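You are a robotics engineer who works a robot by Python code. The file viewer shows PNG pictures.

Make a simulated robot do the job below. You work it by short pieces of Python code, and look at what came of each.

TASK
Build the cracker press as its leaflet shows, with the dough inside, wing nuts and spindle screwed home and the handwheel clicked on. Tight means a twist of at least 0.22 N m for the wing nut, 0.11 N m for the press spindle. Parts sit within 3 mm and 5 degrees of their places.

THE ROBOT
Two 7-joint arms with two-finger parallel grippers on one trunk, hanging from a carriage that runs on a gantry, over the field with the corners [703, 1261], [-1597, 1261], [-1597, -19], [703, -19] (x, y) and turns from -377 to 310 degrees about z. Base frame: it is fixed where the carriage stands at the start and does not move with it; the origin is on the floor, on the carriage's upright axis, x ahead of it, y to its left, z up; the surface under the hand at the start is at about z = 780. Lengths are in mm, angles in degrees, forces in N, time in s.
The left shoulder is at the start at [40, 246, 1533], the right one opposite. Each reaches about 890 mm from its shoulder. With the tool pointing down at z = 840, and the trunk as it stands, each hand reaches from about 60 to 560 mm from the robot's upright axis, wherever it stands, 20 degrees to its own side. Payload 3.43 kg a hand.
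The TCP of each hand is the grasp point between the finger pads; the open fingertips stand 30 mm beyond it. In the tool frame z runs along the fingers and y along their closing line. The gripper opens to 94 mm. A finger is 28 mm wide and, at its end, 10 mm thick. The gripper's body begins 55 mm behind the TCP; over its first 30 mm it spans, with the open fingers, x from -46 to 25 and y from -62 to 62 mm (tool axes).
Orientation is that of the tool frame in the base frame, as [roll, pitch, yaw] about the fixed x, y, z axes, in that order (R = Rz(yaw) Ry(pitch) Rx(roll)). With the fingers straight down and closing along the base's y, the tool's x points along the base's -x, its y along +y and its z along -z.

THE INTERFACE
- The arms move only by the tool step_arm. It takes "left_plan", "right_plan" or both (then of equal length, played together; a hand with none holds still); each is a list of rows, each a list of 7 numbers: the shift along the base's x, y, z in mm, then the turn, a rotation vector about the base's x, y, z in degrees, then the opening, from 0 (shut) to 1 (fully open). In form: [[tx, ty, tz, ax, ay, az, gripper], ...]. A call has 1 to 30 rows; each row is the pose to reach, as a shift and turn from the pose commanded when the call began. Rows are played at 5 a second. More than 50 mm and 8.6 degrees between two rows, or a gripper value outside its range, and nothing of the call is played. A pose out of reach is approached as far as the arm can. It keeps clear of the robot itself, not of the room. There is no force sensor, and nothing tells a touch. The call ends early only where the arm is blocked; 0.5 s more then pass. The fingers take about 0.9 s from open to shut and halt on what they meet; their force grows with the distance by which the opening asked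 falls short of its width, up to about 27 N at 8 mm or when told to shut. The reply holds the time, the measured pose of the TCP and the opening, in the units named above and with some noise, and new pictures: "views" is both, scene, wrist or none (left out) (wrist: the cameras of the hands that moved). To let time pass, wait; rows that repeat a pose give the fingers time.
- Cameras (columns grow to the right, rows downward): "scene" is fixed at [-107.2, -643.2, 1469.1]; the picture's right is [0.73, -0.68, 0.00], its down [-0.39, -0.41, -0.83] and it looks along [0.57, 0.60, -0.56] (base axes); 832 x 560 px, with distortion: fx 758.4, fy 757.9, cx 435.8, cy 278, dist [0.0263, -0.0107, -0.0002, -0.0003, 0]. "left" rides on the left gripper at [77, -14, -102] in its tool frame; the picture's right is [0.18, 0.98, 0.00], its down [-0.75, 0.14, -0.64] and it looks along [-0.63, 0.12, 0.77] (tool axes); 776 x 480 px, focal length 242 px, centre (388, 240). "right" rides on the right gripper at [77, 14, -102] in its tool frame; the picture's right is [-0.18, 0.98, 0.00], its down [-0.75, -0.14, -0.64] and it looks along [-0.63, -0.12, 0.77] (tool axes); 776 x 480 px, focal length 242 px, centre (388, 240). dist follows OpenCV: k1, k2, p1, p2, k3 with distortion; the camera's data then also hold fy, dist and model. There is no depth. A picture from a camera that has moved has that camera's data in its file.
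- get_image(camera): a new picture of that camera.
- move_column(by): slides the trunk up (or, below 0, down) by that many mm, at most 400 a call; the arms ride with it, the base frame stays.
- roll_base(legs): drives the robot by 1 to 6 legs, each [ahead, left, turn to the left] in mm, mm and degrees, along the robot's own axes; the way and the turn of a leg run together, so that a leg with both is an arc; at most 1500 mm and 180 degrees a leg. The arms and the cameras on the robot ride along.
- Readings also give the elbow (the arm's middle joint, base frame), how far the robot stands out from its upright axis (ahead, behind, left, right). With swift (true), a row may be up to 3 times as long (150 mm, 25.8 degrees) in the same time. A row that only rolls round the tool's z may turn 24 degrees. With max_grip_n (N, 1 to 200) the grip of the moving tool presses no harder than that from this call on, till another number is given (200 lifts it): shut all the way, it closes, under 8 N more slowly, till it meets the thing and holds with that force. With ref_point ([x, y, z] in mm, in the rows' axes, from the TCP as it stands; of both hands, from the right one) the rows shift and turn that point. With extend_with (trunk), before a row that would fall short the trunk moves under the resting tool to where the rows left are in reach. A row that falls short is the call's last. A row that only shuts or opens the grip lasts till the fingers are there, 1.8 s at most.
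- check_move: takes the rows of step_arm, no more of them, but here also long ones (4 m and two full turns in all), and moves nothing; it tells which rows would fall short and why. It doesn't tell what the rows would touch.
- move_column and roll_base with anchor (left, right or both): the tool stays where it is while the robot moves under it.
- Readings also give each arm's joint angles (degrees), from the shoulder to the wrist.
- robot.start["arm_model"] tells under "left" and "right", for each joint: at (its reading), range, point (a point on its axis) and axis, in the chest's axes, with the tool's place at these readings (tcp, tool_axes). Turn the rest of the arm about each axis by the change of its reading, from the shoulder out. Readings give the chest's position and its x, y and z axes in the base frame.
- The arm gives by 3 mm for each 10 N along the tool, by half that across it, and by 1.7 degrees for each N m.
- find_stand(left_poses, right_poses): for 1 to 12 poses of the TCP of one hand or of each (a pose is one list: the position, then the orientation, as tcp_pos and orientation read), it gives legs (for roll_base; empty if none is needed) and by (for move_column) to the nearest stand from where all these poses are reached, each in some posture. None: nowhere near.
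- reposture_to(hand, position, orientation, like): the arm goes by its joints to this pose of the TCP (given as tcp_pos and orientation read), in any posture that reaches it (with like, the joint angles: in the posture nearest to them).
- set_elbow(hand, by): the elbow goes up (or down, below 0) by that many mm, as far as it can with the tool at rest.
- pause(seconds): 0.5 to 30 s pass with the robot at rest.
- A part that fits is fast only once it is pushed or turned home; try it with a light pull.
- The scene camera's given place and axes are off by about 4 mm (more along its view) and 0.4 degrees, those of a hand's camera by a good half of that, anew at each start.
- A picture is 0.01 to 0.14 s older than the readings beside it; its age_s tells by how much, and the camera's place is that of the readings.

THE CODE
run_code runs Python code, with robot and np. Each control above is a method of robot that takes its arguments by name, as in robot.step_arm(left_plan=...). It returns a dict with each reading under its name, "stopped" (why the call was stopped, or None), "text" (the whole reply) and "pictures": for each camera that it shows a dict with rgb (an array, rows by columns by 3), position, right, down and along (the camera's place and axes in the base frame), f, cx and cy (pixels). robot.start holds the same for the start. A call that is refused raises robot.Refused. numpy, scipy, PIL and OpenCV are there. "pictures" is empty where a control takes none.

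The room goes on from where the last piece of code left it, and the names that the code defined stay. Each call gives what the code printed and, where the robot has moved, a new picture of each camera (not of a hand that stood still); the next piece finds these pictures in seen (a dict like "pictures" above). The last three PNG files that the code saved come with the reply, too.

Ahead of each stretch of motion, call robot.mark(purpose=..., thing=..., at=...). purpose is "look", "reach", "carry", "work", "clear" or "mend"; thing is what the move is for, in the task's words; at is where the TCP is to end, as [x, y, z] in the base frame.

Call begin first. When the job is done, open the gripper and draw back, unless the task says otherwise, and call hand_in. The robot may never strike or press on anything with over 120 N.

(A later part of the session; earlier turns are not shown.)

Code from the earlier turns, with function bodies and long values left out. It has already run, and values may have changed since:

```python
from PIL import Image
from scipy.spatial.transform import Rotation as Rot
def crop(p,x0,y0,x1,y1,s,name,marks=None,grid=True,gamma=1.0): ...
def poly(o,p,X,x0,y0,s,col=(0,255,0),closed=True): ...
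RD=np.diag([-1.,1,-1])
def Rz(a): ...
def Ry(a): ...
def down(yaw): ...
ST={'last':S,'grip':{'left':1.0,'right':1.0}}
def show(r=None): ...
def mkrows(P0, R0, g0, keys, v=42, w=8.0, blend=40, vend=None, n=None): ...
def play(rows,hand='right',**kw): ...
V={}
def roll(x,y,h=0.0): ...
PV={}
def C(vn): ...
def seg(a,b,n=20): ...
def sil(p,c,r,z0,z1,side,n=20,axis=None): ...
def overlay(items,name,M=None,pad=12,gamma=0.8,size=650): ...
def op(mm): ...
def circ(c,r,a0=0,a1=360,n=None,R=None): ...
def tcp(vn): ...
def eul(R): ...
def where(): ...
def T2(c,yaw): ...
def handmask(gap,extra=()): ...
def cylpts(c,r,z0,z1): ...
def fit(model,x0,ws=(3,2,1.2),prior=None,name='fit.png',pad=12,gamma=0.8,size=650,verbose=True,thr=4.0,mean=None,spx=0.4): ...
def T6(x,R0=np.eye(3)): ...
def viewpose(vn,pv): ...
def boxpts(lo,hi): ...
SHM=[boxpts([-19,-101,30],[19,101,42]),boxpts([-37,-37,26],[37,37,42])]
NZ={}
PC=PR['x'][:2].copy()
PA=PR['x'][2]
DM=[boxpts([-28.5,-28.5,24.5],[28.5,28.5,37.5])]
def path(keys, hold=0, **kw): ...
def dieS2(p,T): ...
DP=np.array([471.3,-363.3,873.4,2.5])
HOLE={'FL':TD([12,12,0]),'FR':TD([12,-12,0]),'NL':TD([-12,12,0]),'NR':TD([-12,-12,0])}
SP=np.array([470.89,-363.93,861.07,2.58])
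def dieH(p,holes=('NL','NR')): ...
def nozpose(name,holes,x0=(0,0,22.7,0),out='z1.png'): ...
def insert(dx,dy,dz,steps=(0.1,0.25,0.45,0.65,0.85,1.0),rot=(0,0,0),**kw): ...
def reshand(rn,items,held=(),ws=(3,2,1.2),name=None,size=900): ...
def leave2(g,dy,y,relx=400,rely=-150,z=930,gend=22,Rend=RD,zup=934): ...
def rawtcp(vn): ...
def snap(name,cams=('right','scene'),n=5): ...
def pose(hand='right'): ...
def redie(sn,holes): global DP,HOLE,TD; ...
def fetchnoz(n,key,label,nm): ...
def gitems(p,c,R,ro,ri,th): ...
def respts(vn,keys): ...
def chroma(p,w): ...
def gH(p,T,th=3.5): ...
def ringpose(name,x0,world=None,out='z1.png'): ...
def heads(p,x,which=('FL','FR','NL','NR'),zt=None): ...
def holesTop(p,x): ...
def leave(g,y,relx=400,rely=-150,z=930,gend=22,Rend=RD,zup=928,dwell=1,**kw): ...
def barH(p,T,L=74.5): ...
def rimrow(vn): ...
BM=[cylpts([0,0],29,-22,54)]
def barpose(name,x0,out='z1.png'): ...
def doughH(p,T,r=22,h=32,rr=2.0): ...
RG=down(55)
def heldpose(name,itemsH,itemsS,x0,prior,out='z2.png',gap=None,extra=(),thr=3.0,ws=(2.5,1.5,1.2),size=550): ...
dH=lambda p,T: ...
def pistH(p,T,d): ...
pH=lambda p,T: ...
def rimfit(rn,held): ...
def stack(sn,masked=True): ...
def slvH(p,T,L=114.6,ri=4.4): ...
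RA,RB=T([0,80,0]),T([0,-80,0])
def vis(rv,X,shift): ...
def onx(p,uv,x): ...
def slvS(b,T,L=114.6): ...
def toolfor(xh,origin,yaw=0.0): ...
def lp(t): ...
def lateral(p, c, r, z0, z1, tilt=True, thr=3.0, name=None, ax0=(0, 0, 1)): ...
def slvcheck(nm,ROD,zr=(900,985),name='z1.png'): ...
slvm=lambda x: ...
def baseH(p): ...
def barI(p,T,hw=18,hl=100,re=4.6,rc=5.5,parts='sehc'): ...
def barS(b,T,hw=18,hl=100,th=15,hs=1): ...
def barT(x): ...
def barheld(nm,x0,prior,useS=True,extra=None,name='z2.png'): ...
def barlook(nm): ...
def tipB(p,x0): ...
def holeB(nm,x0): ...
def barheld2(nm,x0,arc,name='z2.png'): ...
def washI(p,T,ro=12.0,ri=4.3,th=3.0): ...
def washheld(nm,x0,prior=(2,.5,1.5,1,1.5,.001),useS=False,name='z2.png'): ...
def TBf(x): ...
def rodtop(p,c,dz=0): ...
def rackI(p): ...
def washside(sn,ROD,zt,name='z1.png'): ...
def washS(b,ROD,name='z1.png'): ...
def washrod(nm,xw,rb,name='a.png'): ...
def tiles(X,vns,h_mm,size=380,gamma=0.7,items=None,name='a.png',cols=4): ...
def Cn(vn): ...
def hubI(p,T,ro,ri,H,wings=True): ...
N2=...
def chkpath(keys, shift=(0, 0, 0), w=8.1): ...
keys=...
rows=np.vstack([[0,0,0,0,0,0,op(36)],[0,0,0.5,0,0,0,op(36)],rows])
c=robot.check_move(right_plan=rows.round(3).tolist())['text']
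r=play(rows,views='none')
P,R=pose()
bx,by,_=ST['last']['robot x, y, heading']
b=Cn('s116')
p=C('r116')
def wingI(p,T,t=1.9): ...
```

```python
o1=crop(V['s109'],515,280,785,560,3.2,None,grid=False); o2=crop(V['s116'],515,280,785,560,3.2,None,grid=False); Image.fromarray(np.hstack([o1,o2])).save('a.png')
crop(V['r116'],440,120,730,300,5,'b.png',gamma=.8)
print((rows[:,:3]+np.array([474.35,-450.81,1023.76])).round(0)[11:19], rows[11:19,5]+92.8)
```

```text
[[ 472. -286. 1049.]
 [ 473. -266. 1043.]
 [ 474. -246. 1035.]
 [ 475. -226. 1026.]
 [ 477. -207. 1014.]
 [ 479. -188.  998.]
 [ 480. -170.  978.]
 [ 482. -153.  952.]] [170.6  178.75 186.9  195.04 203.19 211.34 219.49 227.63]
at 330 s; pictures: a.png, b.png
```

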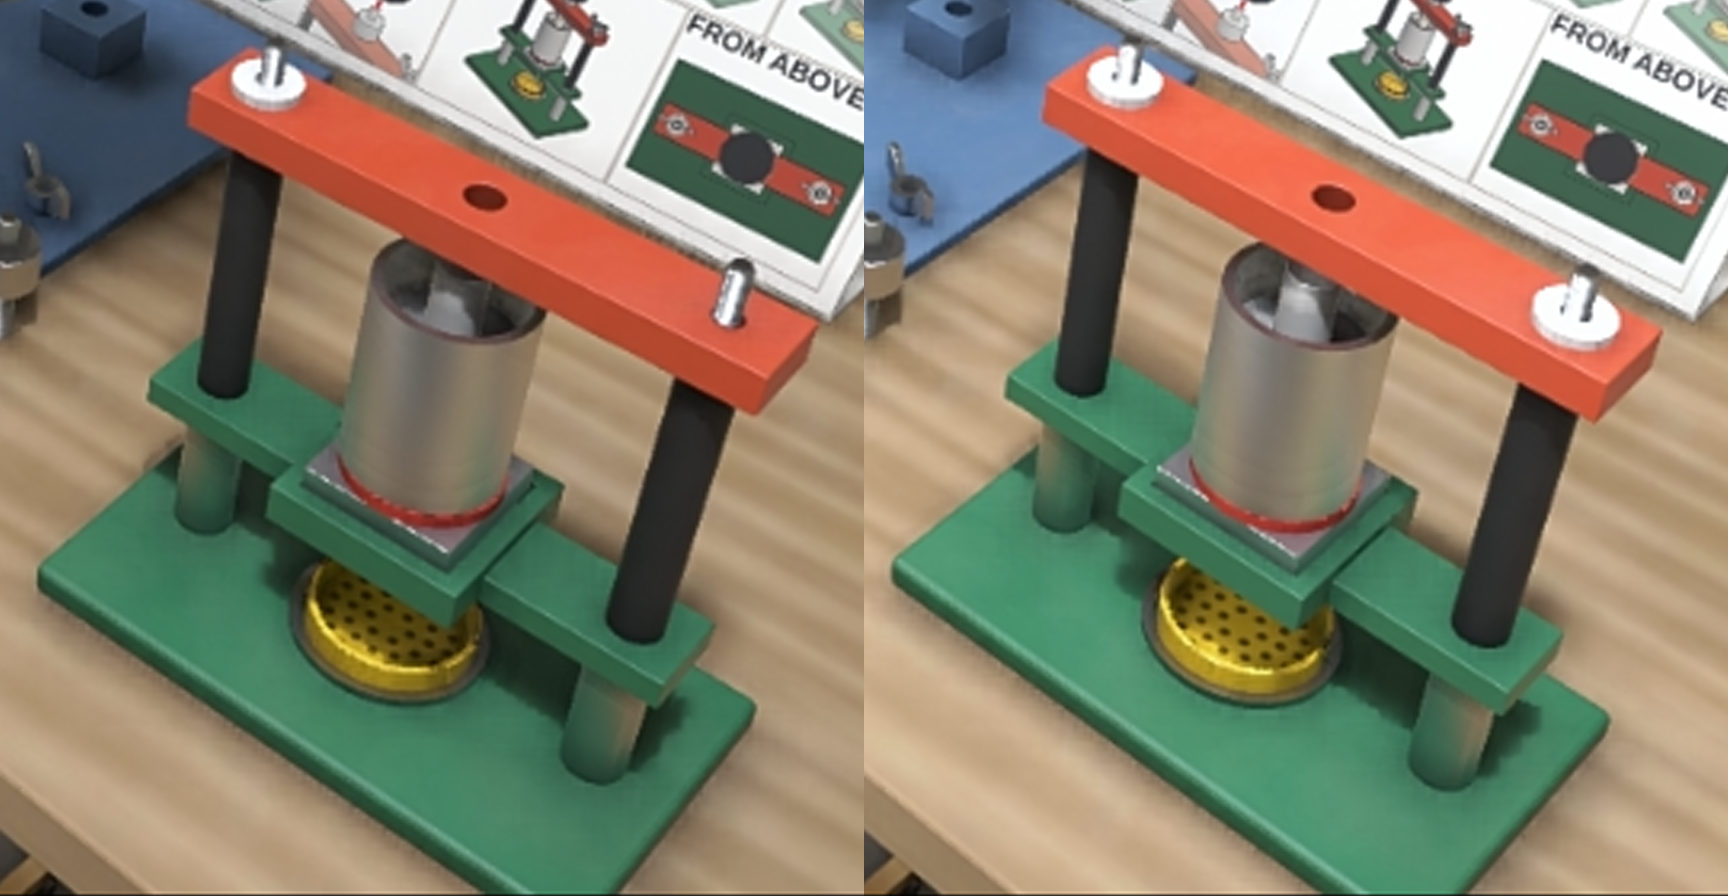

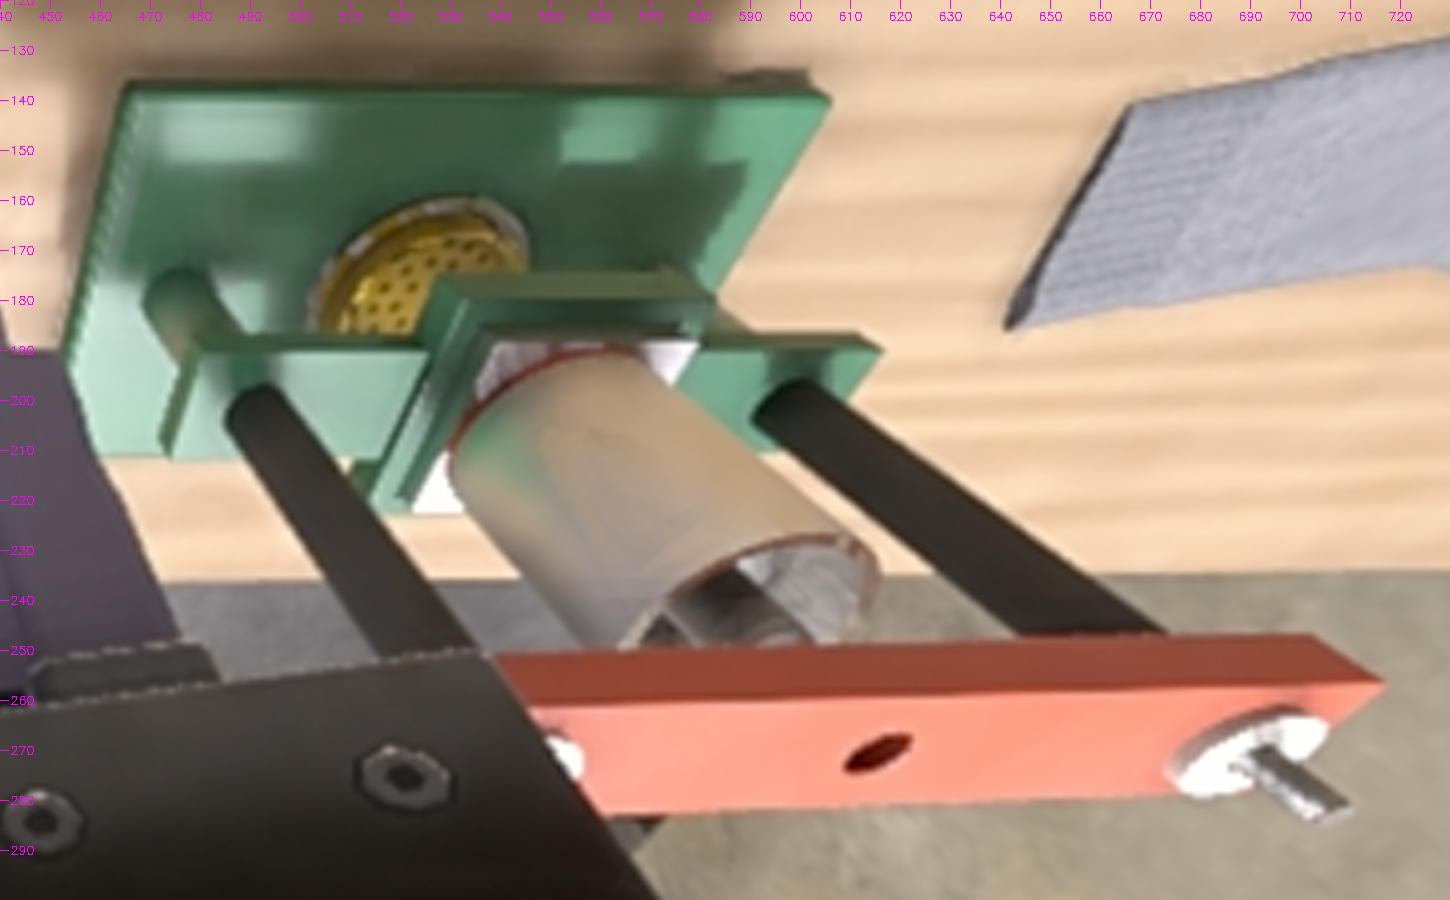

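```python
print(SHM,DM,RG,NZ,SP,DP,BM,HOLE)
def pressS(b,T,d):
    # d: base half x, half y, top z, bottom z
    hx,hy,zt,zb=d; Z=861.07; out=[]
    out+=[(b,T(seg([-hx,-hy*.8,zb],[-hx,hy*.9,zb],50))),(b,T(seg([-hx*.9,hy,zt],[0,hy,zt],20))),(b,T(seg([-hx*.5,-hy,zb],[hx*.85,-hy,zb],30))),(b,T(seg([hx,-hy*.95,zt],[hx,-hy*.8,zt],8)))]
    out+=[(b,T(seg([-17.9,48,Z-11.2],[-17.9,96,Z-11.2],16))),(b,T(seg([-14,99.8,Z],[12,99.8,Z],10))),(b,T(seg([-15,-99.8,Z-11.2],[15,-99.8,Z-11.2],10))),(b,T(seg([-17.9,-48,Z],[-17.9,-96,Z],16)))]
    for sy in (-1,1):
        c=T([0,80*sy,0]); out+=[(b,sil(b,c,9,880,945,s_,24)) for s_ in (1,-1)]
    return out
b0=Cn('s109'); b1=Cn('s116')
d0=fit(lambda d:pressS(b0,T2([*PC,0],PA),d),[64,105,799,786],prior=[3,5,3,2],ws=(5,3,1.2),name='z1.png',size=700)
q0=fit(lambda x:pressS(b0,T2([x[0],x[1],0],x[2]),d0),[*PC,PA],ws=(2,1.2),name=None)
q1=fit(lambda x:pressS(b1,T2([x[0],x[1],0],x[2]),d0),[PC[0]-5,PC[1],PA-1],ws=(5,3,1.2),name='z2.png',size=700)
print(q1-q0)
```

```text
[array([[ -19., -101.,   30.],
       [ -19., -101.,   42.],
       [ -19.,  101.,   30.],
       [ -19.,  101.,   42.],
       [  19., -101.,   30.],
       [  19., -101.,   42.],
       [  19.,  101.,   30.],
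       [  19.,  101.,   42.]]), array([[-37., -37.,  26.],
       [-37., -37.,  42.],
       [-37.,  37.,  26.],
       [-37.,  37.,  42.],
       [ 37., -37.,  26.],
       [ 37., -37.,  42.],
       [ 37.,  37.,  26.],
       [ 37.,  37.,  42.]])] [array([[-28.5, -28.5,  24.5],
       [-28.5, -28.5,  37.5],
       [-28.5,  28.5,  24.5],
       [-28.5,  28.5,  37.5],
       [ 28.5, -28.5,  24.5],
       [ 28.5, -28.5,  37.5],
       [ 28.5,  28.5,  24.5],
       [ 28.5,  28.5,  37.5]])] [[-0.57 -0.82  0.  ]
 [-0.82  0.57  0.  ]
 [ 0.    0.   -1.  ]] {'n1': array([350.65,  94.47, 821.25]), 'n2': array([545.44,  12.95, 820.35]), 'n3': array([452.62, 499.92, 821.11]), 'n4': array([587.  , 553.6 , 820.99])} [ 470.89 -363.93  861.07    2.58] [ 470.03 -362.95  873.4     2.65] [array([[ 29.  ,   0.  , -22.  ],
       [ 28.84,   3.08, -22.  ],
       [ 28.34,   6.13, -22.  ],
       [ 27.53,   9.11, -22.  ],
       [ 26.41,  11.98, -22.  ],
       [ 24.99,  14.72, -22.  ],
       [ 23.28,  17.29, -22.  ],
       [ 21.31,  19.67, -22.  ],
       [ 19.1 ,  21.82, -22.  ],
       [ 16.67,  23.73, -22.  ],
       [ 14.05,  25.37, -22.  ],
       [ 11.28,  26.72, -22.  ],
       [  8.37,  27.77, -22.  ],
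       [  5.37,  28.5 , -22.  ],
       [  2.31,  28.91, -22.  ],
       [ -0.77,  28.99, -22.  ],
       [ -3.85,  28.74, -22.  ],
       [ -6.88,  28.17, -22.  ],
       [ -9.84,  27.28, -22.  ],
       [-12.68,  26.08, -22.  ],
       [-15.38,  24.58, -22.  ],
       [-17.91,  22.81, -22.  ],
       [-20.23,  20.78, -22.  ],
       [-22.33,  18.51, -22.  ],
       [-24.17,  16.03, -22.  ],
       [-25.73,  13.37, -22.  ],
       [-27.01,  10.56, -22.  ],
       [-27.98,   7.63, -22.  ],
       [-28.63,   4.61, -22.  ],
       [-28.96,   1.54, -22.  ],
       [-28.96,  -1.54, -22.  ],
       [-28.63,  -4.61, -22.  ],
       [-27.98,  -7.63, -22.  ],
       [-27.01, -10.56, -22.  ],
       [-25.73, -13.37, -22.  ],
       [-24.17, -16.03, -22.  ],
       [-22.33, -18.51, -22.  ],
       [-20.23, -20.78, -22.  ],
       [-17.91, -22.81, -22.  ],
       [-15.38, -24.58, -22.  ],
       [-12.68, -26.08, -22.  ],
       [ -9.84, -27.28, -22.  ],
       [ -6.88, -28.17, -22.  ],
       [ -3.85, -28.74, -22.  ],
       [ -0.77, -28.99, -22.  ],
       [  2.31, -28.91, -22.  ],
       [  5.37, -28.5 , -22.  ],
       [  8.37, -27.77, -22.  ],
       [ 11.28, -26.72, -22.  ],
       [ 14.05, -25.37, -22.  ],
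       [ 16.67, -23.73, -22.  ],
       [ 19.1 , -21.82, -22.  ],
       [ 21.31, -19.67, -22.  ],
       [ 23.28, -17.29, -22.  ],
       [ 24.99, -14.72, -22.  ],
       [ 26.41, -11.98, -22.  ],
       [ 27.53,  -9.11, -22.  ],
       [ 28.34,  -6.13, -22.  ],
       [ 28.84,  -3.08, -22.  ],
       [ 29.  ,  -0.  , -22.  ],
       [ 29.  ,   0.  ,  54.  ],
       [ 28.84,   3.08,  54.  ],
       [ 28.34,   6.13,  54.  ],
       [ 27.53,   9.11,  54.  ],
       [ 26.41,  11.98,  54.  ],
       [ 24.99,  14.72,  54.  ],
       [ 23.28,  17.29,  54.  ],
       [ 21.31,  19.67,  54.  ],
       [ 19.1 ,  21.82,  54.  ],
       [ 16.67,  23.73,  54.  ],
       [ 14.05,  25.37,  54.  ],
       [ 11.28,  26.72,  54.  ],
       [  8.37,  27.77,  54.  ],
       [  5.37,  28.5 ,  54.  ],
       [  2.31,  28.91,  54.  ],
       [ -0.77,  28.99,  54.  ],
       [ -3.85,  28.74,  54.  ],
       [ -6.88,  28.17,  54.  ],
       [ -9.84,  27.28,  54.  ],
       [-12.68,  26.08,  54.  ],
       [-15.38,  24.58,  54.  ],
       [-17.91,  22.81,  54.  ],
       [-20.23,  20.78,  54.  ],
       [-22.33,  18.51,  54.  ],
       [-24.17,  16.03,  54.  ],
       [-25.73,  13.37,  54.  ],
       [-27.01,  10.56,  54.  ],
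       [-27.98,   7.63,  54.  ],
       [-28.63,   4.61,  54.  ],
       [-28.96,   1.54,  54.  ],
       [-28.96,  -1.54,  54.  ],
       [-28.63,  -4.61,  54.  ],
       [-27.98,  -7.63,  54.  ],
       [-27.01, -10.56,  54.  ],
       [-25.73, -13.37,  54.  ],
       [-24.17, -16.03,  54.  ],
       [-22.33, -18.51,  54.  ],
       [-20.23, -20.78,  54.  ],
       [-17.91, -22.81,  54.  ],
       [-15.38, -24.58,  54.  ],
       [-12.68, -26.08,  54.  ],
       [ -9.84, -27.28,  54.  ],
       [ -6.88, -28.17,  54.  ],
       [ -3.85, -28.74,  54.  ],
       [ -0.77, -28.99,  54.  ],
       [  2.31, -28.91,  54.  ],
       [  5.37, -28.5 ,  54.  ],
       [  8.37, -27.77,  54.  ],
       [ 11.28, -26.72,  54.  ],
       [ 14.05, -25.37,  54.  ],
       [ 16.67, -23.73,  54.  ],
       [ 19.1 , -21.82,  54.  ],
       [ 21.31, -19.67,  54.  ],
       [ 23.28, -17.29,  54.  ],
       [ 24.99, -14.72,  54.  ],
       [ 26.41, -11.98,  54.  ],
       [ 27.53,  -9.11,  54.  ],
       [ 28.34,  -6.13,  54.  ],
       [ 28.84,  -3.08,  54.  ],
       [ 29.  ,  -0.  ,  54.  ]])] {'FL': array([ 481.47, -350.41,  873.4 ]), 'FR': array([ 482.58, -374.38,  873.4 ]), 'NL': array([ 457.49, -351.52,  873.4 ]), 'NR': array([ 458.6 , -375.49,  873.4 ])}
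fit [ 64.44 109.49 791.52 781.47] sd [0.61 0.2  0.51 0.81] n 251 med 0.10
fit [ 470.5  -364.54    2.8 ] sd [0.07 0.05 0.05] n 251 med 0.10
fit [ 466.75 -362.12    0.76] sd [0.07 0.05 0.05] n 249 med 0.15
[-3.75  2.41 -2.04]
at 330 s; pictures: z1.png, z2.png
```

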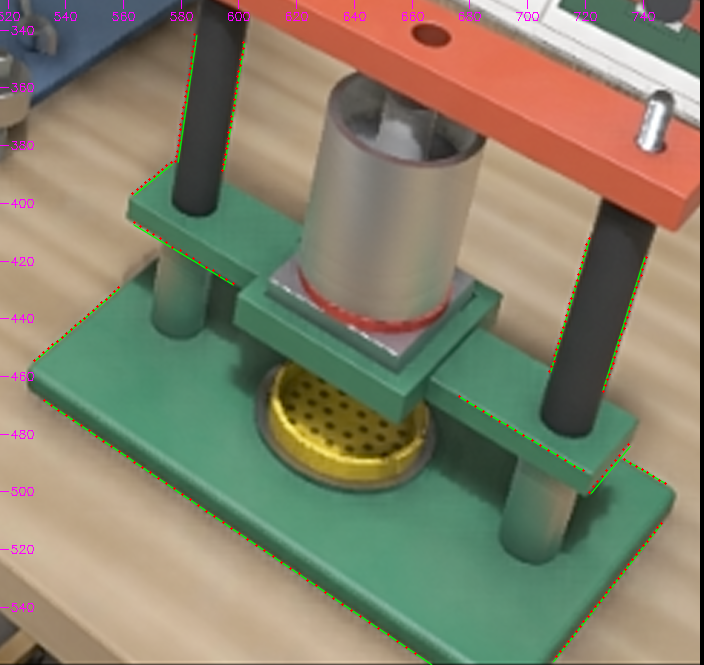

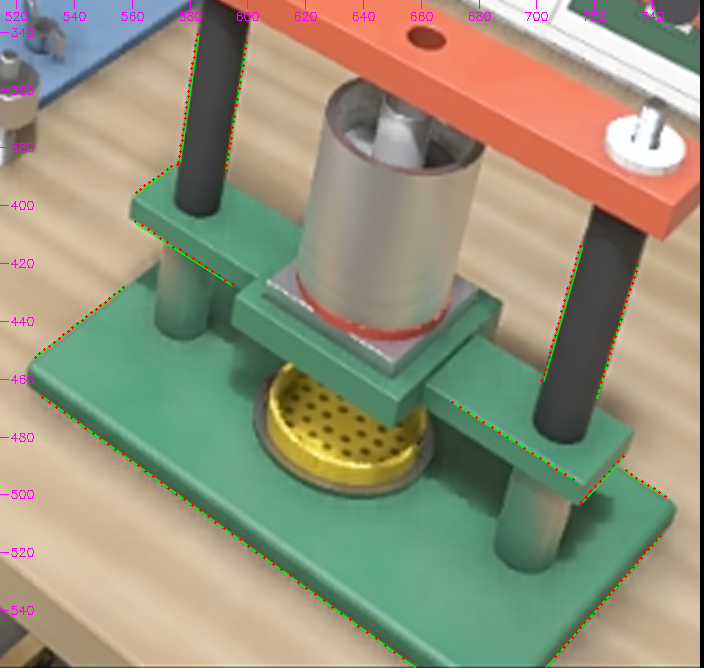

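```python
PC0,PA0,RA0,RB0=np.array(PC),PA,np.array(RA),np.array(RB)
PC=np.array(PC0)+(q1-q0)[:2]; PA=PA0+(q1-q0)[2]
RA=T2([*PC,0],PA)([0,80,0])[:2]; RB=T2([*PC,0],PA)([0,-80,0])[:2]; print(PC,PA,RA,RB)
def stack2(b,pc,pa,name=None):
    A=np.degrees(np.arctan2(b['position'][1]-pc[1],b['position'][0]-pc[0])); its=[]
    def loc(c): return (Rz(-pa)@np.array([c[0]-pc[0],c[1]-pc[1],0]))[:2]
    def bm(x):
        T=T6(np.r_[x[:2],953.8,x[2:4],0]); o=T([0,0,0]); ax=T([0,0,1])-o
        return [(b,T(circ([0,0,0],28.1,A-75,A+75,20))),(b,T(circ([0,0,0],28.1,A-130,A-95,6))),(b,T(circ([0,0,-74.4],28,A-60,A+60,16)))]+[(b,sil(b,o,28,-66,-4,s_,24,ax)) for s_ in (1,-1)]
    x=fit(bm,[pc[0]-0.5,pc[1]-0.5,0,0],prior=[3,3,.3,.3],ws=(4,2,1.2),name=None,verbose=False); its+=bm(x)
    def dm(x):
        T=T2([x[0],x[1],873.4],x[2]); return [(b,T(seg([-27.8,-26,0],[-27.8,-8,0],10))),(b,T(seg([-27.8,8,0],[-27.8,26,0],10))),(b,T(seg([-26,27.9,0],[-15,27.9,0],10))),(b,T(seg([27.9,-26,0],[27.9,-20,0],6))),(b,T(seg([-26,-27.8,0],[-10,-27.8,0],8))),(b,T(seg([10,-27.8,0],[26,-27.8,0],8)))]
    y=fit(dm,[x[0],x[1],pa],prior=[3,3,2],ws=(2.5,1.5,1.2),name=None,verbose=False); its+=dm(y)
    def tm(x): return [(b,circ([x[0],x[1],x[2]],x[3],A-100,A+90,30))]
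    print('barrel',loc(x),x[2:],'die',loc(y),y[2]-pa)
    if name: overlay(its,name,None,30,.8,800)
    return x,y
stack2(b0,PC0,PA0,'z1.png'); stack2(b1,PC,PA,'z2.png')
o1=crop(b0,600,440,680,505,9,None); o2=crop(b1,597,441,677,506,9,None); Image.fromarray(np.hstack([o1,o2])).save('a.png')
```

```text
[ 466.79 -362.17] 0.752777691063927 [ 465.74 -282.17] [ 467.84 -442.16]
barrel [0.62 1.68] [-0.11  0.43] die [-0.72  1.22] -0.08122349187155953
barrel [-1.23  0.31] [-0.24  0.41] die [-1.14 -0.17] -0.720690583701615
at 330 s; pictures: z1.png, z2.png, a.png
```

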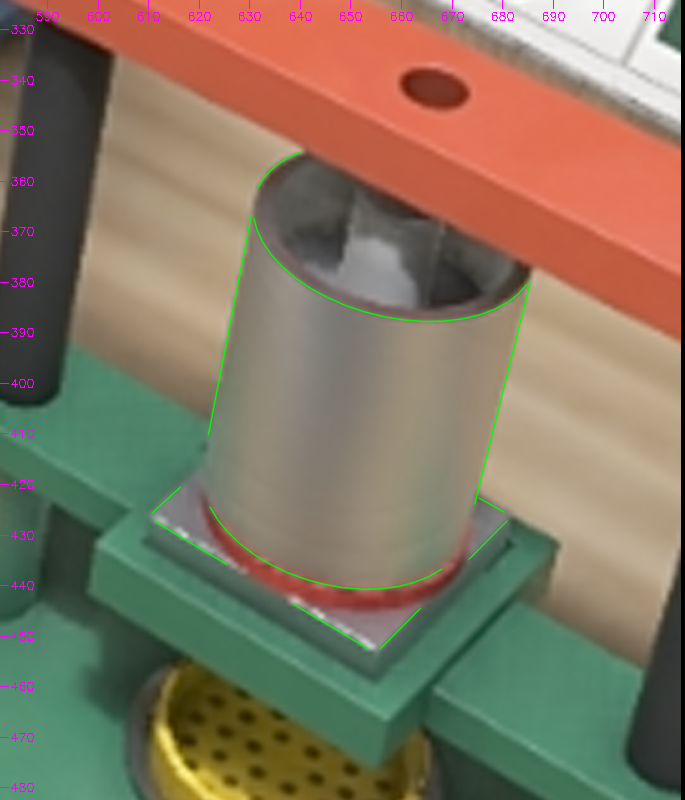

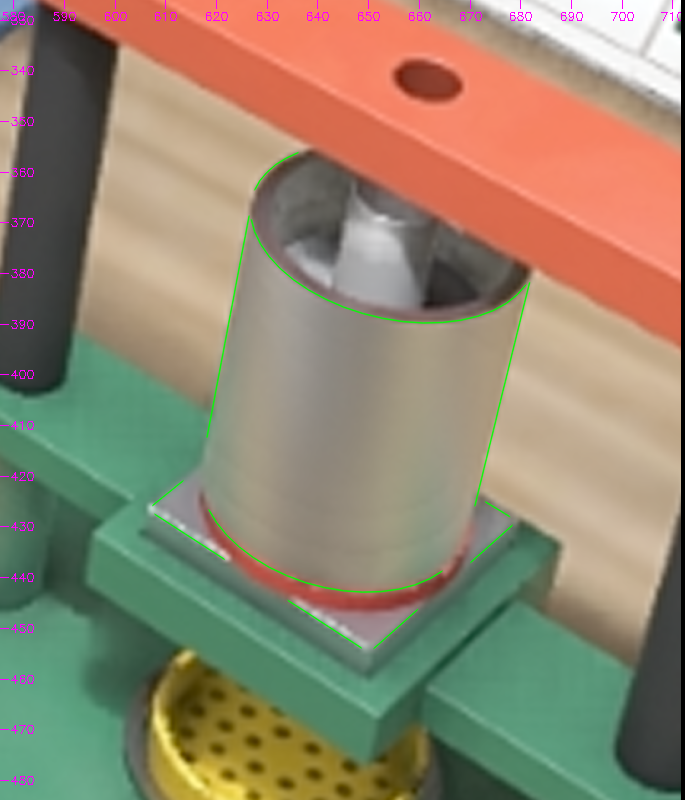

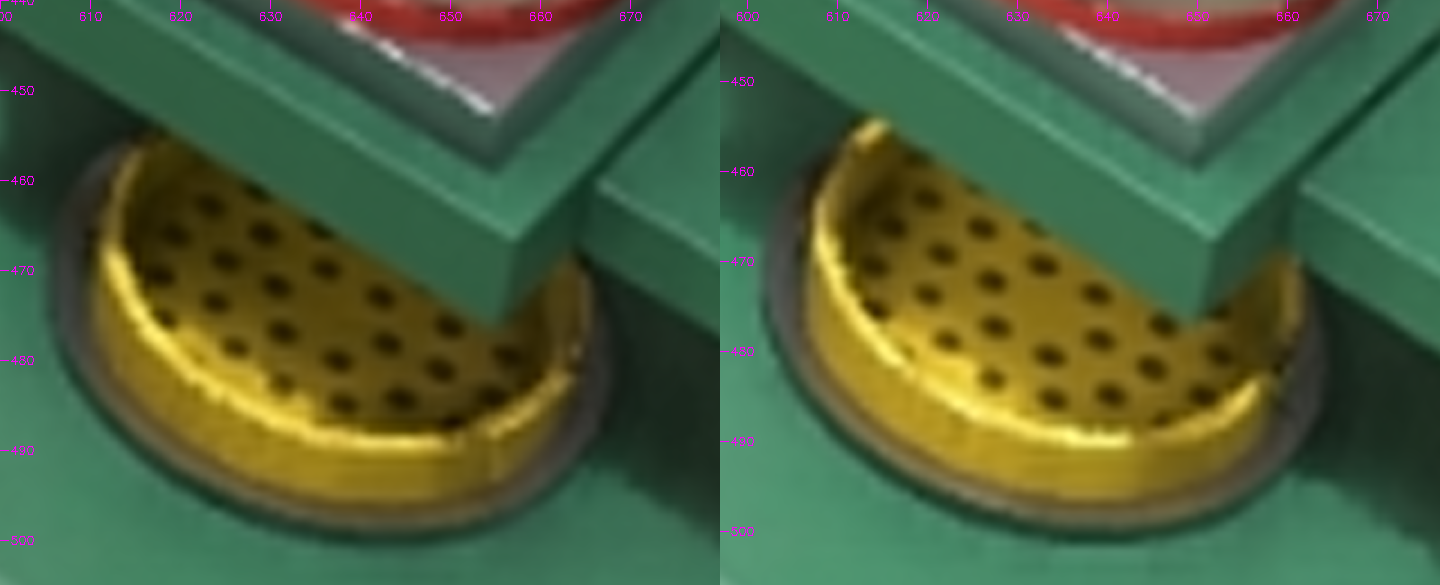

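```python
def handpts(gap,held=None):
    g=gap/2; out=[]
    def grid(lo,hi,st=5):
        ax=[np.linspace(a,b,max(2,int(np.ceil((b-a)/st))+1)) for a,b in zip(lo,hi)]
        return np.array(np.meshgrid(*ax)).reshape(3,-1).T
    for s_ in (-1,1):
        out+=[grid([-14,g,0],[14,g+10,31])*[1,s_,1],grid([-17,g,-55],[16,g+17,6],8)*[1,s_,1]]
    out+=[grid([-46,-62,-105],[25,62,-55],14),grid([25,-8,-138],[108,38,-86],12)]
    if held is not None: out.append(held)
    return np.vstack(out)
OBS={'spindle':('c',[497,-156],15,780,842),'wheel':('c',[418,-65],29,780,808),'nutA':None,'nutB':None}
def obstacles():
    o={k:v for k,v in OBS.items() if v is not None}
    o.update(rodA=('c',RA,4,900,1012.5),rodB=('c',RB,4,900,1012.5),wA=('c',RA,12.5,990,996.5),wB=('c',RB,12.5,990,996.5),slA=('c',RA,9,860,978),slB=('c',RB,9,860,978),barrel=('c',PC,29,870,964),
             bar=('b',[17,100],977,992.3),shelf=('b',[18,100],849,862),frame=('b',[36,36],849,874),base=('b',[65,110],780,800),rack=('B',[389,205,780],[418,367,815]),block=('B',[654,-73,780],[693,-34,815]))
    return o
def dist(o,X):
    if o[0]=='c': d=np.stack([np.linalg.norm(X[:,:2]-np.array(o[1])[:2],axis=1)-o[2],np.maximum(o[3]-X[:,2],X[:,2]-o[4])],1)
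    elif o[0]=='b':
        L=(X-[PC[0],PC[1],0])@Rz(PA); d=np.c_[np.abs(L[:,:2])-o[1],np.maximum(o[2]-X[:,2],X[:,2]-o[3])]
    else: d=np.maximum(np.array(o[1])-X,X-np.array(o[2]))
    return (np.linalg.norm(np.maximum(d,0),axis=1)+np.minimum(d.max(1),0)).min()
def clearance(rows,P0,R0,g0=None,held=None,skip=0,gapfix=None,show_=25,ignore=()):
    rows=np.vstack([[0,0,0,0,0,0,rows[0][6] if g0 is None else g0],np.array(rows,float)]); best={}
    ob=obstacles()
    for i in range(skip,len(rows)-1):
        for t in (0.25,0.5,0.75,1.0):
            r_=rows[i]*(1-t)+rows[i+1]*t; R=Rot.from_rotvec(r_[3:6],degrees=True).as_matrix()@R0
            X=P0+r_[:3]+handpts(gapfix or r_[6]*94,held)@R.T
            for k,o in ob.items():
                if k in ignore: continue
                d=dist(o,X)
                if d<best.get(k,(1e9,))[0]: best[k]=(round(float(d),1),i+1)
            Pt=P0+r_[:3]; d=max(630-(Pt[0]+86),1372-(Pt[2]+318))
            if d<best.get('wallshelf',(1e9,))[0]: best['wallshelf']=(round(float(d),1),i+1)
    print('clearance',{k:v for k,v in best.items() if v[0]<show_}); return min(v[0] for v in best.values())
def ok(r):
    assert r['stopped'] is None,r['stopped']; return r
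def safego(keys,v=40,w=8.0,blend=40,mind=8,pre=(),skip=0,held=None,gapfix=None,ignore=(),dry=False,g0=None,n=None,post=(),**kw):
    P0,R0=pose(); g0=ST['grip']['right'] if g0 is None else g0
    rows=mkrows(P0,R0,g0,keys,v,w,blend,n=n)
    if len(pre): rows=np.vstack([pre,rows])
    for g in post: rows=np.vstack([rows,np.r_[rows[-1,:6],rows[-1,6] if g is None else g]])
    d=clearance(rows,P0,R0,g0,held,skip,gapfix,ignore=ignore); c=robot.check_move(right_plan=np.round(rows,4).tolist())['text']
    print(len(rows),'rows;',c[:200])
    if dry: return rows
    assert d>=mind and 'every row' in c
    kw.setdefault('views','none'); r=play(rows,**kw); show(r); ok(r); return where()
ST['yaw']=193.6
print(chkpath([((N2[0],N2[1],880),244.8),((N2[0],N2[1],820),244.8),((540,-150,960),260),((RA[0],RA[1],1060),300),((RA[0],RA[1],1040),290),((RA[0],RA[1],1035),140),((RA[0],RA[1],1027),-35)]))
robot.mark(purpose='reach',thing='wing nut 1',at=[float(N2[0]),float(N2[1]),821])
safego([((566.8,-117.4,858),down(244.8),op(34))],v=34,g0=op(40),mind=5)
snap('117'); p=C('r117'); p['mask']=handmask(34)
xn=fit(lambda x:hubI(p,T2(x[:3],64.8),x[3],x[4],10),[*N2[:3],8.6,4.1],prior=[2,2,.3,.5,.5],ws=(3,2,1.2),name='z2.png',size=600,pad=35)
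```

```text
every row is in reach
clearance {'wallshelf': (18.8, 1)}
8 rows; every row is in reach
t 331.6 stopped None tcp [566.8, -118.5, 858.1] [-179.8, 0.0, 64.9] gap 34.5 q [58.6, 22.1, -124.1, 56.2, -36.7, -2.4, -112.3] base [122.7, 129.7, 0.4] chest [121.1, 125.6, 1536.9]
TCP [ 566.66 -117.97  857.76] rot [   0.02    0.22 -114.97]
fit [ 567.91 -117.44  799.06    8.89    3.93] sd [0.11 0.14 0.3  0.07 0.08] n 46 med 0.12
at 332 s; pictures: scene, right, z2.png
```

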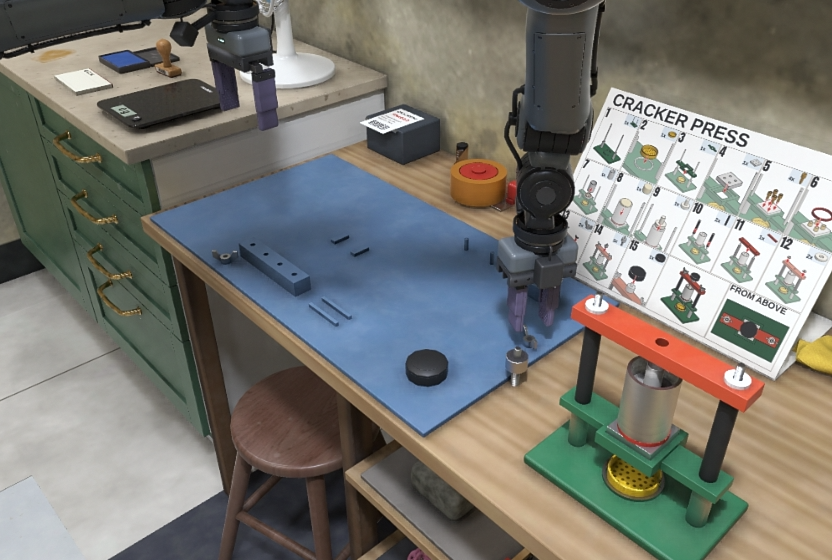

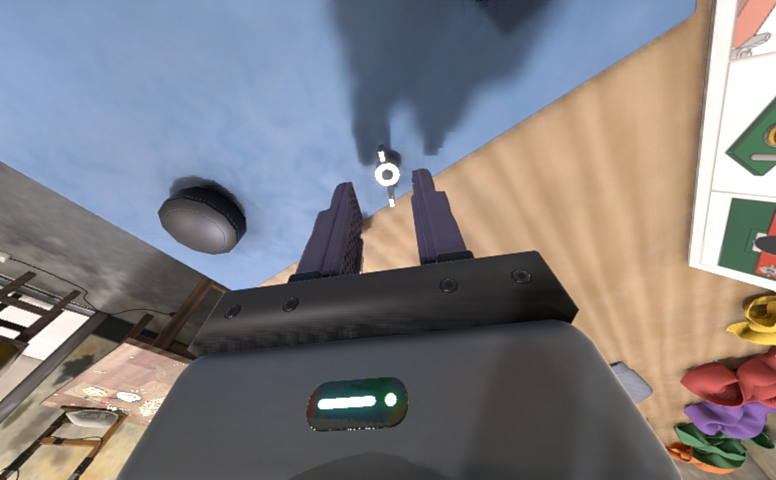

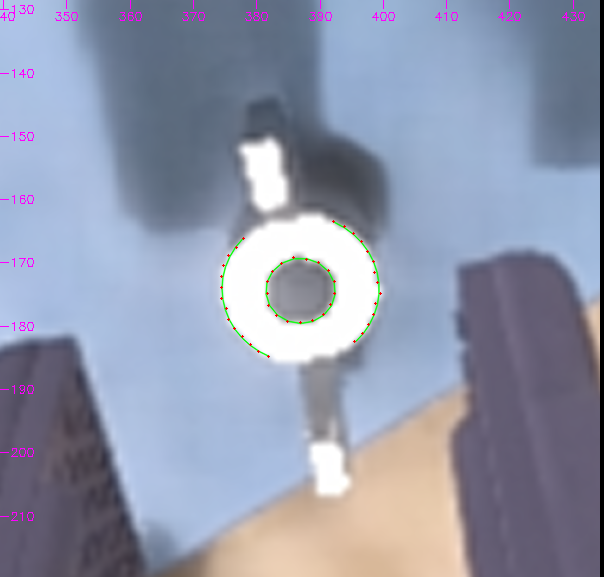

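```python
safego([((567.6,-117.4,821.2),down(244.8),None)],v=14,post=(None,0.0),mind=5)
snap('118')
def nutheld(nm,x0,prior=(2,.5,1,1,1,.001),name='z2.png'):
    P,R=tcp('r'+nm); gap=V['r'+nm]['read']['right_finger_gap']; p=C('r'+nm); p['mask']=handmask(gap-2)
    def m(x):
        Th=T6(x,RD); T=lambda X:P+Th(X)@R.T
        return [(p,T(circ([0,0,0],8.75,a,a+40,8))) for a in (20,120,200,300)]+[(p,T(circ([0,0,0],4.0,n=24)))]
    x=fit(m,x0,prior=prior,ws=(3,2,1.2),name=name,size=600,pad=28,thr=3); Th=T6(x,RD); T=lambda X:P+Th(X)@R.T
    print('hub top',T([0,0,0])); return x,T
xn1,T=nutheld('118',[0,0,22.1,0,0,0],(2,.5,.4,.3,.3,.001))
```

```text
clearance {}
6 rows; every row is in reach
t 334.2 stopped None tcp [569.5, -119.4, 822.4] [179.7, -0.1, 64.5] gap 16.0 q [53.0, 16.0, -124.9, 42.7, -34.0, 2.4, -114.2] base [122.7, 129.7, 0.4] chest [121.2, 125.7, 1536.9]
TCP [ 568.74 -118.46  821.97] rot [   0.2    -0.29 -115.49]
fit [-0.14 -0.36 22.07 -0.01  0.   -0.  ] sd [0.25 0.18 0.39 0.3  0.3  0.  ] n 15 med 0.10
hub top [ 568.45 -118.48  799.89]
at 334 s; pictures: scene, right, z2.png
```

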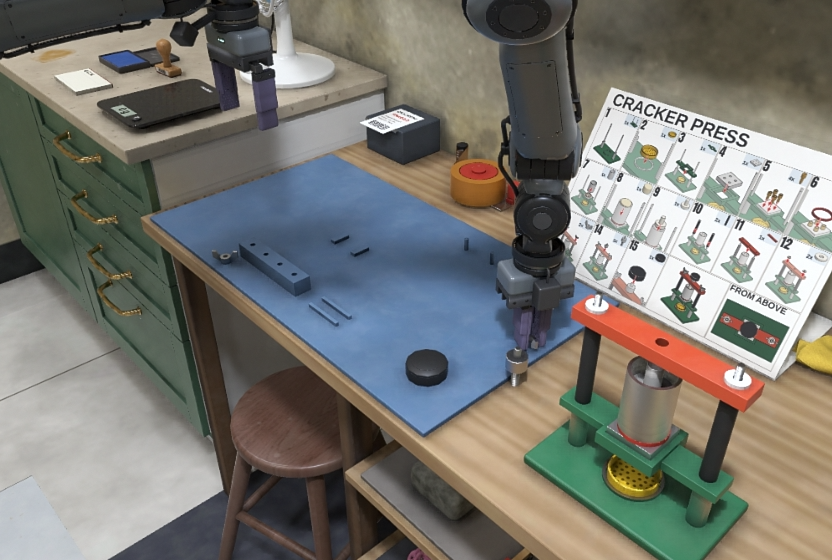

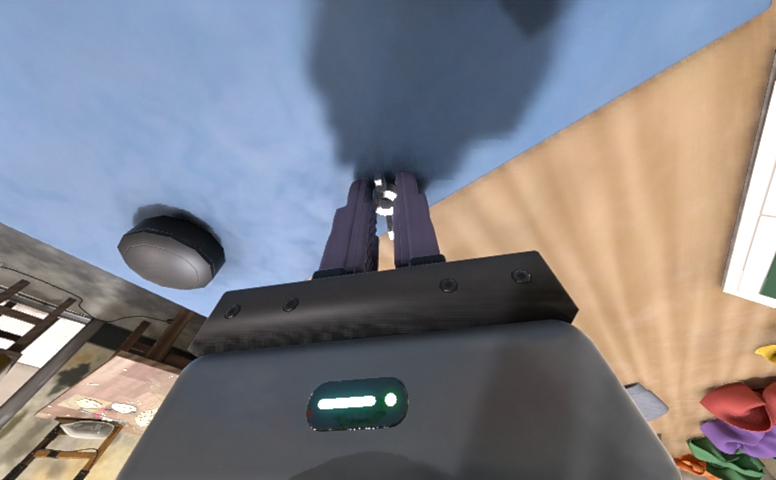

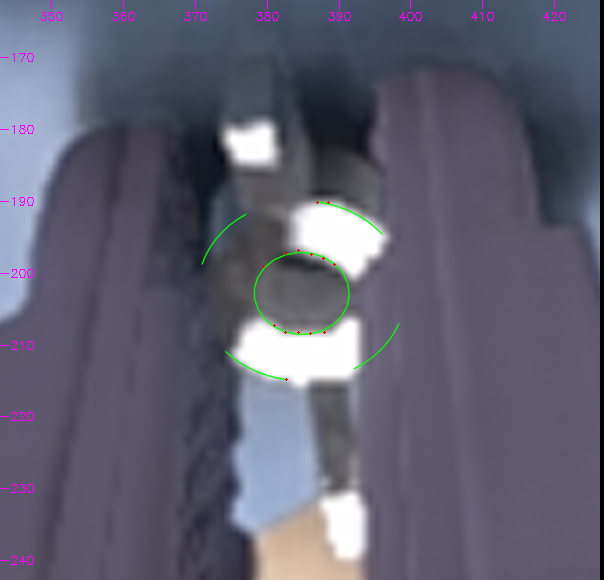

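```python
robot.mark(purpose='carry',thing='wing nut 1',at=[float(RA[0]),float(RA[1]),1044])
xn1=np.array([-0.3,0,22.4,0,0,0]); nutpts=np.vstack([cylpts([0,0],9,22,32.5),boxpts([-21,-2,11],[21,2,27])])
Pt,Rt=toolfor(xn1,[RA[0],RA[1],1012.3+10+3.5],285)
P,R=pose()
safego([((P[0],P[1],880),None,None),((505,-205,1066),down(272),None),((Pt[0],Pt[1],1066),Rt,None),(Pt,Rt,None)],v=34,blend=[30,30,9],held=nutpts,gapfix=16,mind=2.5); ST['yaw']=285
snap('119'); xx,T=nutheld('119',xn1,(2,.5,.1,.3,.3,.001))
```

```text
clearance {'rodA': (5.7, 12), 'wA': (19.2, 12), 'bar': (23.4, 12)}
12 rows; every row is in reach
t 337.1 stopped None tcp [464.3, -281.9, 1047.4] [-179.8, 0.1, 105.0] gap 16.0 q [83.4, 69.0, -126.8, 106.5, -48.9, -13.4, -161.4] base [122.7, 129.7, 0.4] chest [121.1, 125.7, 1536.0]
TCP [ 464.81 -280.91 1046.78] rot [ -0.1    0.08 -74.96]
fit [-1.07 -0.04 22.4   0.01 -0.03  0.  ] sd [0.14 0.27 0.1  0.3  0.3  0.  ] n 14 med 0.25
hub top [ 465.   -281.97 1024.38]
at 337 s; pictures: scene, right, z2.png
```

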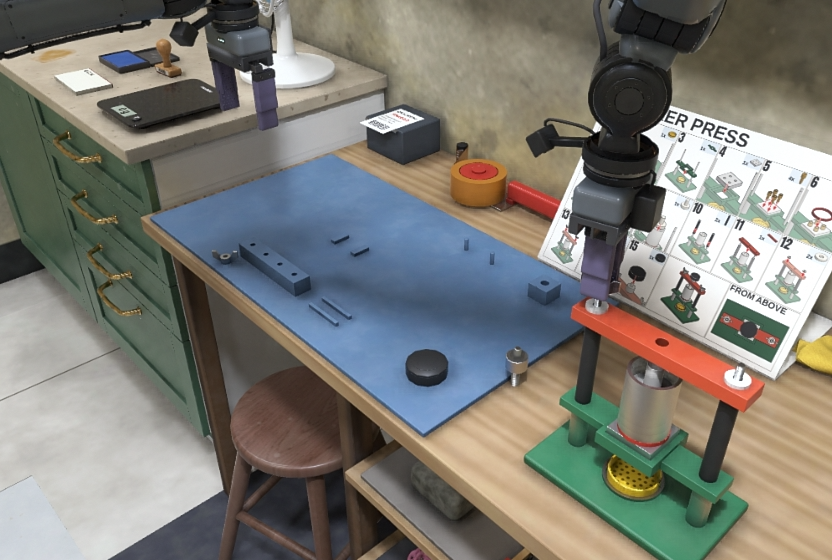

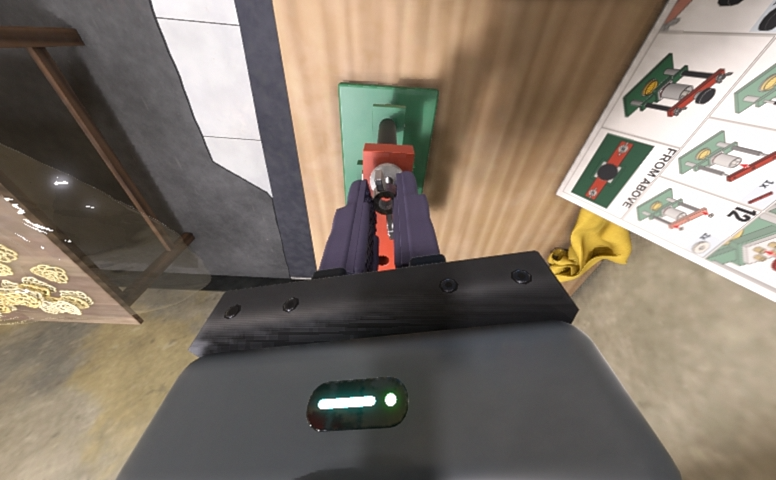

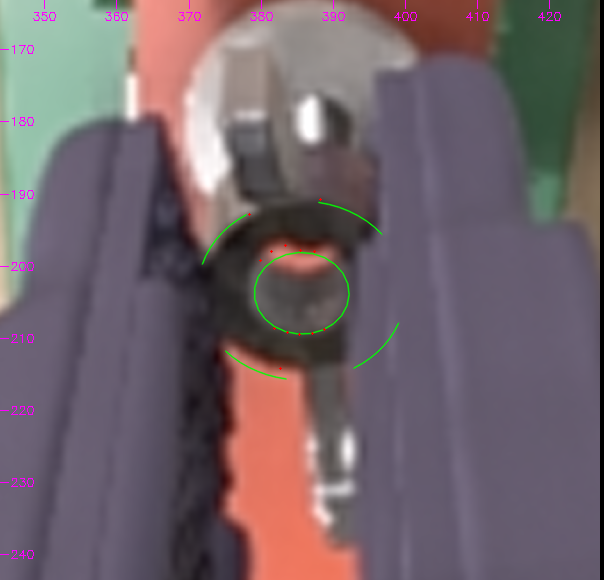

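```python
def pressH(p,x,bar=True,parts='bslB'):
    # x: press centre x,y, dz, yaw
    T=T2([x[0],x[1],x[2]],x[3]); out=[]; L=Rz(-x[3])@(p['position']-np.array([x[0],x[1],0]))
    def boxedges(hx,hy,zt,zb,f=0.85,yr=None):
        o=[]
        for s_ in (-1,1):
            z=zb if s_*L[0]>hx else zt
            for a,b in (yr or [(-hy*f,hy*f)]): o.append((p,T(seg([s_*hx,a,z],[s_*hx,b,z],30))))
            z=zb if s_*L[1]>hy else zt
            o.append((p,T(seg([-hx*f,s_*hy,z],[hx*f,s_*hy,z],16))))
        return o
    if 'b' in parts: out+=boxedges(17,100,992.0,977.0,.93)
    if 'B' in parts: out+=boxedges(BD[0],BD[1],BD[2],BD[3])
    if 'l' in parts:
        for sy in (-1,1):
            if sy*L[1]>110 or abs(L[0])>40: out+=[(p,sil(p,T([0,80*sy,0]),9,866,925,s_,16)) for s_ in (1,-1)]
    return out
# base size in the hand camera's scale, from earlier views at the old place
def m(d):
    global BD
    BD=d; out=[]
    for vn in ('r85','r86','r77','r78','r114','r115'):
        p=C(vn); p['mask']=handmask(V[vn]['read']['right_finger_gap'],[boxpts([-14,-14,-10],[14,14,118 if int(vn[1:])<100 else 32])]); out+=pressH(p,[*PC0,0,PA0],parts='B')
    return out
BD=fit(m,[65,110,794,785],prior=[2,2,3,2],ws=(3,2,1.2),name='z1.png',size=330)
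```

```text
fit [ 65.1  110.03 790.09 783.68] sd [0.05 0.1  0.3  0.9 ] n 398 med 0.17
at 337 s; pictures: z1.png
```

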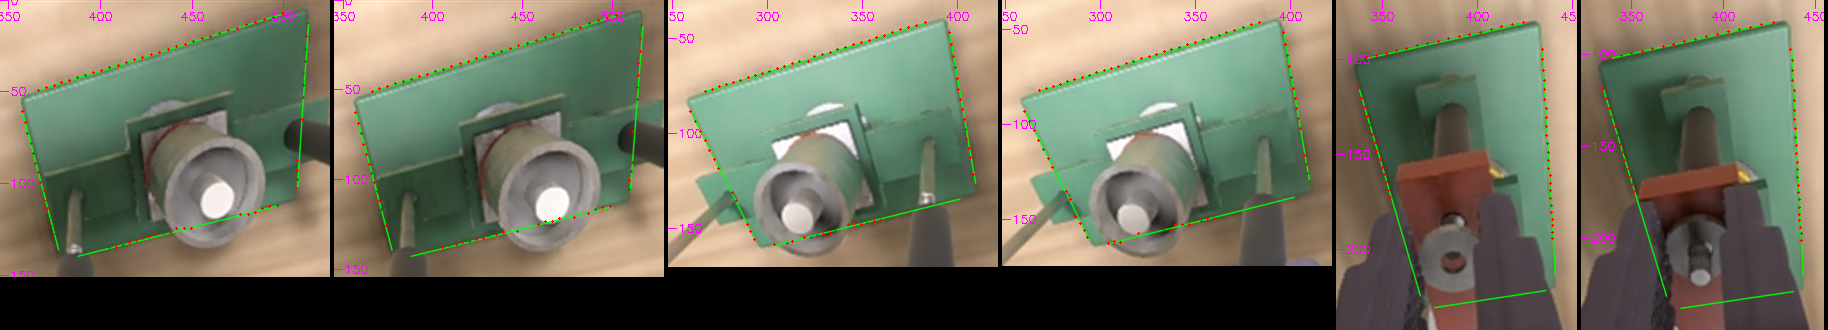

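```python
def seepress(nm,held=(),parts='blB',name='z1.png',size=700):
    rn='r'+nm; m1=handmask(V[rn]['read']['right_finger_gap'],held); PV.pop(rn,None)
    def mm(x):
        p,P,R=viewpose(rn,x); p['mask']=m1; return pressH(p,[*PC,0,PA],parts=parts)
    PV[rn]=fit(mm,np.zeros(6),prior=[.9,.9,.5]+[.06,.06,.12],ws=(3,2,1.2),name=name,size=size); P,R=tcp(rn); print('TCP vs press map',P,eul(R)); return P,R
nutm=[cylpts([0,0],9.5,21,33),boxpts([-21,-2.5,11],[21,2.5,27])]
P,R=seepress('119',nutm)
print('nut bottom - rod tip',P+R@[-0.3,0,32.4]-[*RA,1012.3])
p=Cn('r119')
o=crop(p,355,135,420,220,10,None,gamma=.7); o2=o.copy()
for X,col in ((circ([*RA,996.3],12),(0,255,0)),(circ([*RA,996.3],4),(255,255,0)),(sil(p,RA,4,996,1011,1),(255,255,0)),(sil(p,RA,4,996,1011,-1),(255,255,0)),(P+circ([-0.3,0,32.4],8.75)@R.T,(0,255,255))): poly(o2,p,X,355,135,10,col,False)
Image.fromarray(np.hstack([o,o2])).save('a.png')
```

```text
fit [ 0.42 -0.23  0.13  0.01 -0.03 -0.03] sd [0.23 0.23 0.37 0.04 0.04 0.09] n 95 med 0.18
TCP vs press map [ 465.25 -281.13 1046.9 ] [ -0.07   0.05 -74.98]
nut bottom - rod tip [-0.46  0.74  2.2 ]
at 337 s; pictures: z1.png, a.png
```

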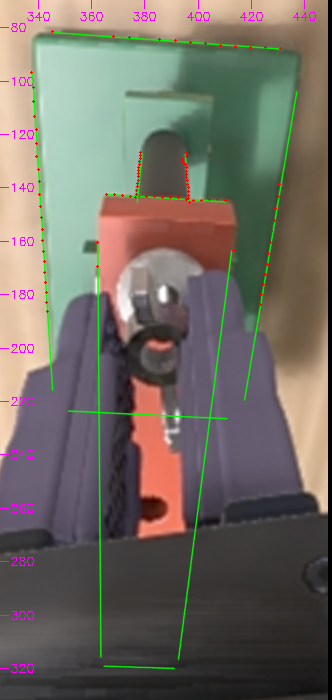

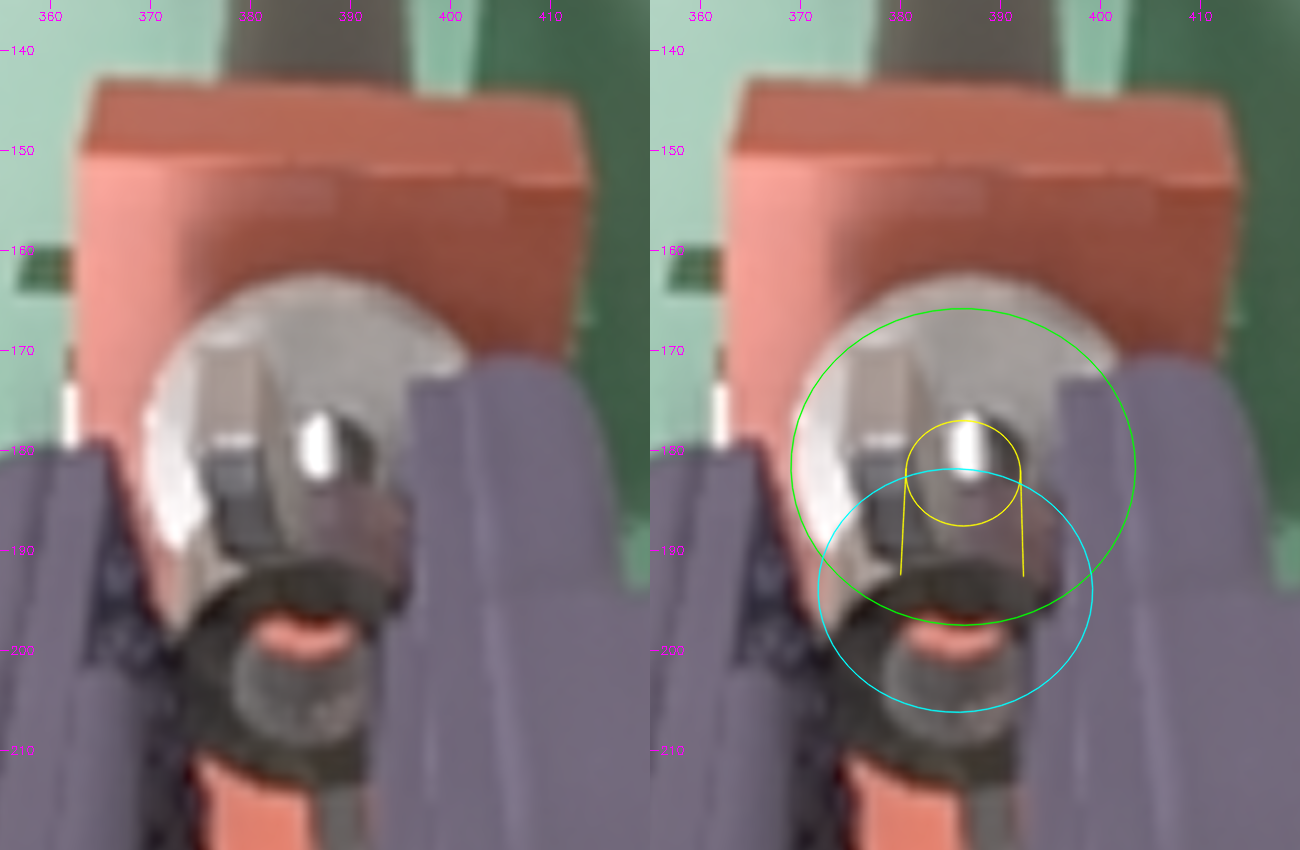

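```python
path([[0.55,-0.6,-0.8,0,0,0],[0.55,-0.6,-2.2,0,0,0],[0.55,-0.6,-3.8,0,0,0],[0.55,-0.6,-5.2,0,0,0]])
snap('120'); P,R=seepress('120',nutm,name=None)
print('nut bottom - rod tip',P+R@[-0.3,0,32.4]-[*RA,1012.3])
o1=crop(V['r119'],355,155,420,245,9,None,gamma=.7); o2=crop(V['r120'],355,155,420,245,9,None,gamma=.7); Image.fromarray(np.hstack([o1,o2])).save('a.png')
```

```text
t 338.3 stopped None tcp [465.5, -282.5, 1042.5] [-179.8, 0.1, 104.9] gap 16.0 q [82.8, 68.5, -126.9, 105.9, -48.2, -13.4, -161.4] base [122.7, 129.7, 0.4] chest [121.1, 125.7, 1536.0]
TCP [ 465.01 -280.76 1041.35] rot [ -0.12   0.04 -75.11]
fit [ 0.97 -0.24  0.63  0.05 -0.02  0.  ] sd [0.22 0.23 0.37 0.04 0.04 0.09] n 94 med 0.22
TCP vs press map [ 466.03 -280.92 1041.93] [ -0.07   0.05 -75.11]
nut bottom - rod tip [ 0.32  0.96 -2.77]
at 338 s; pictures: scene, right, a.png
```

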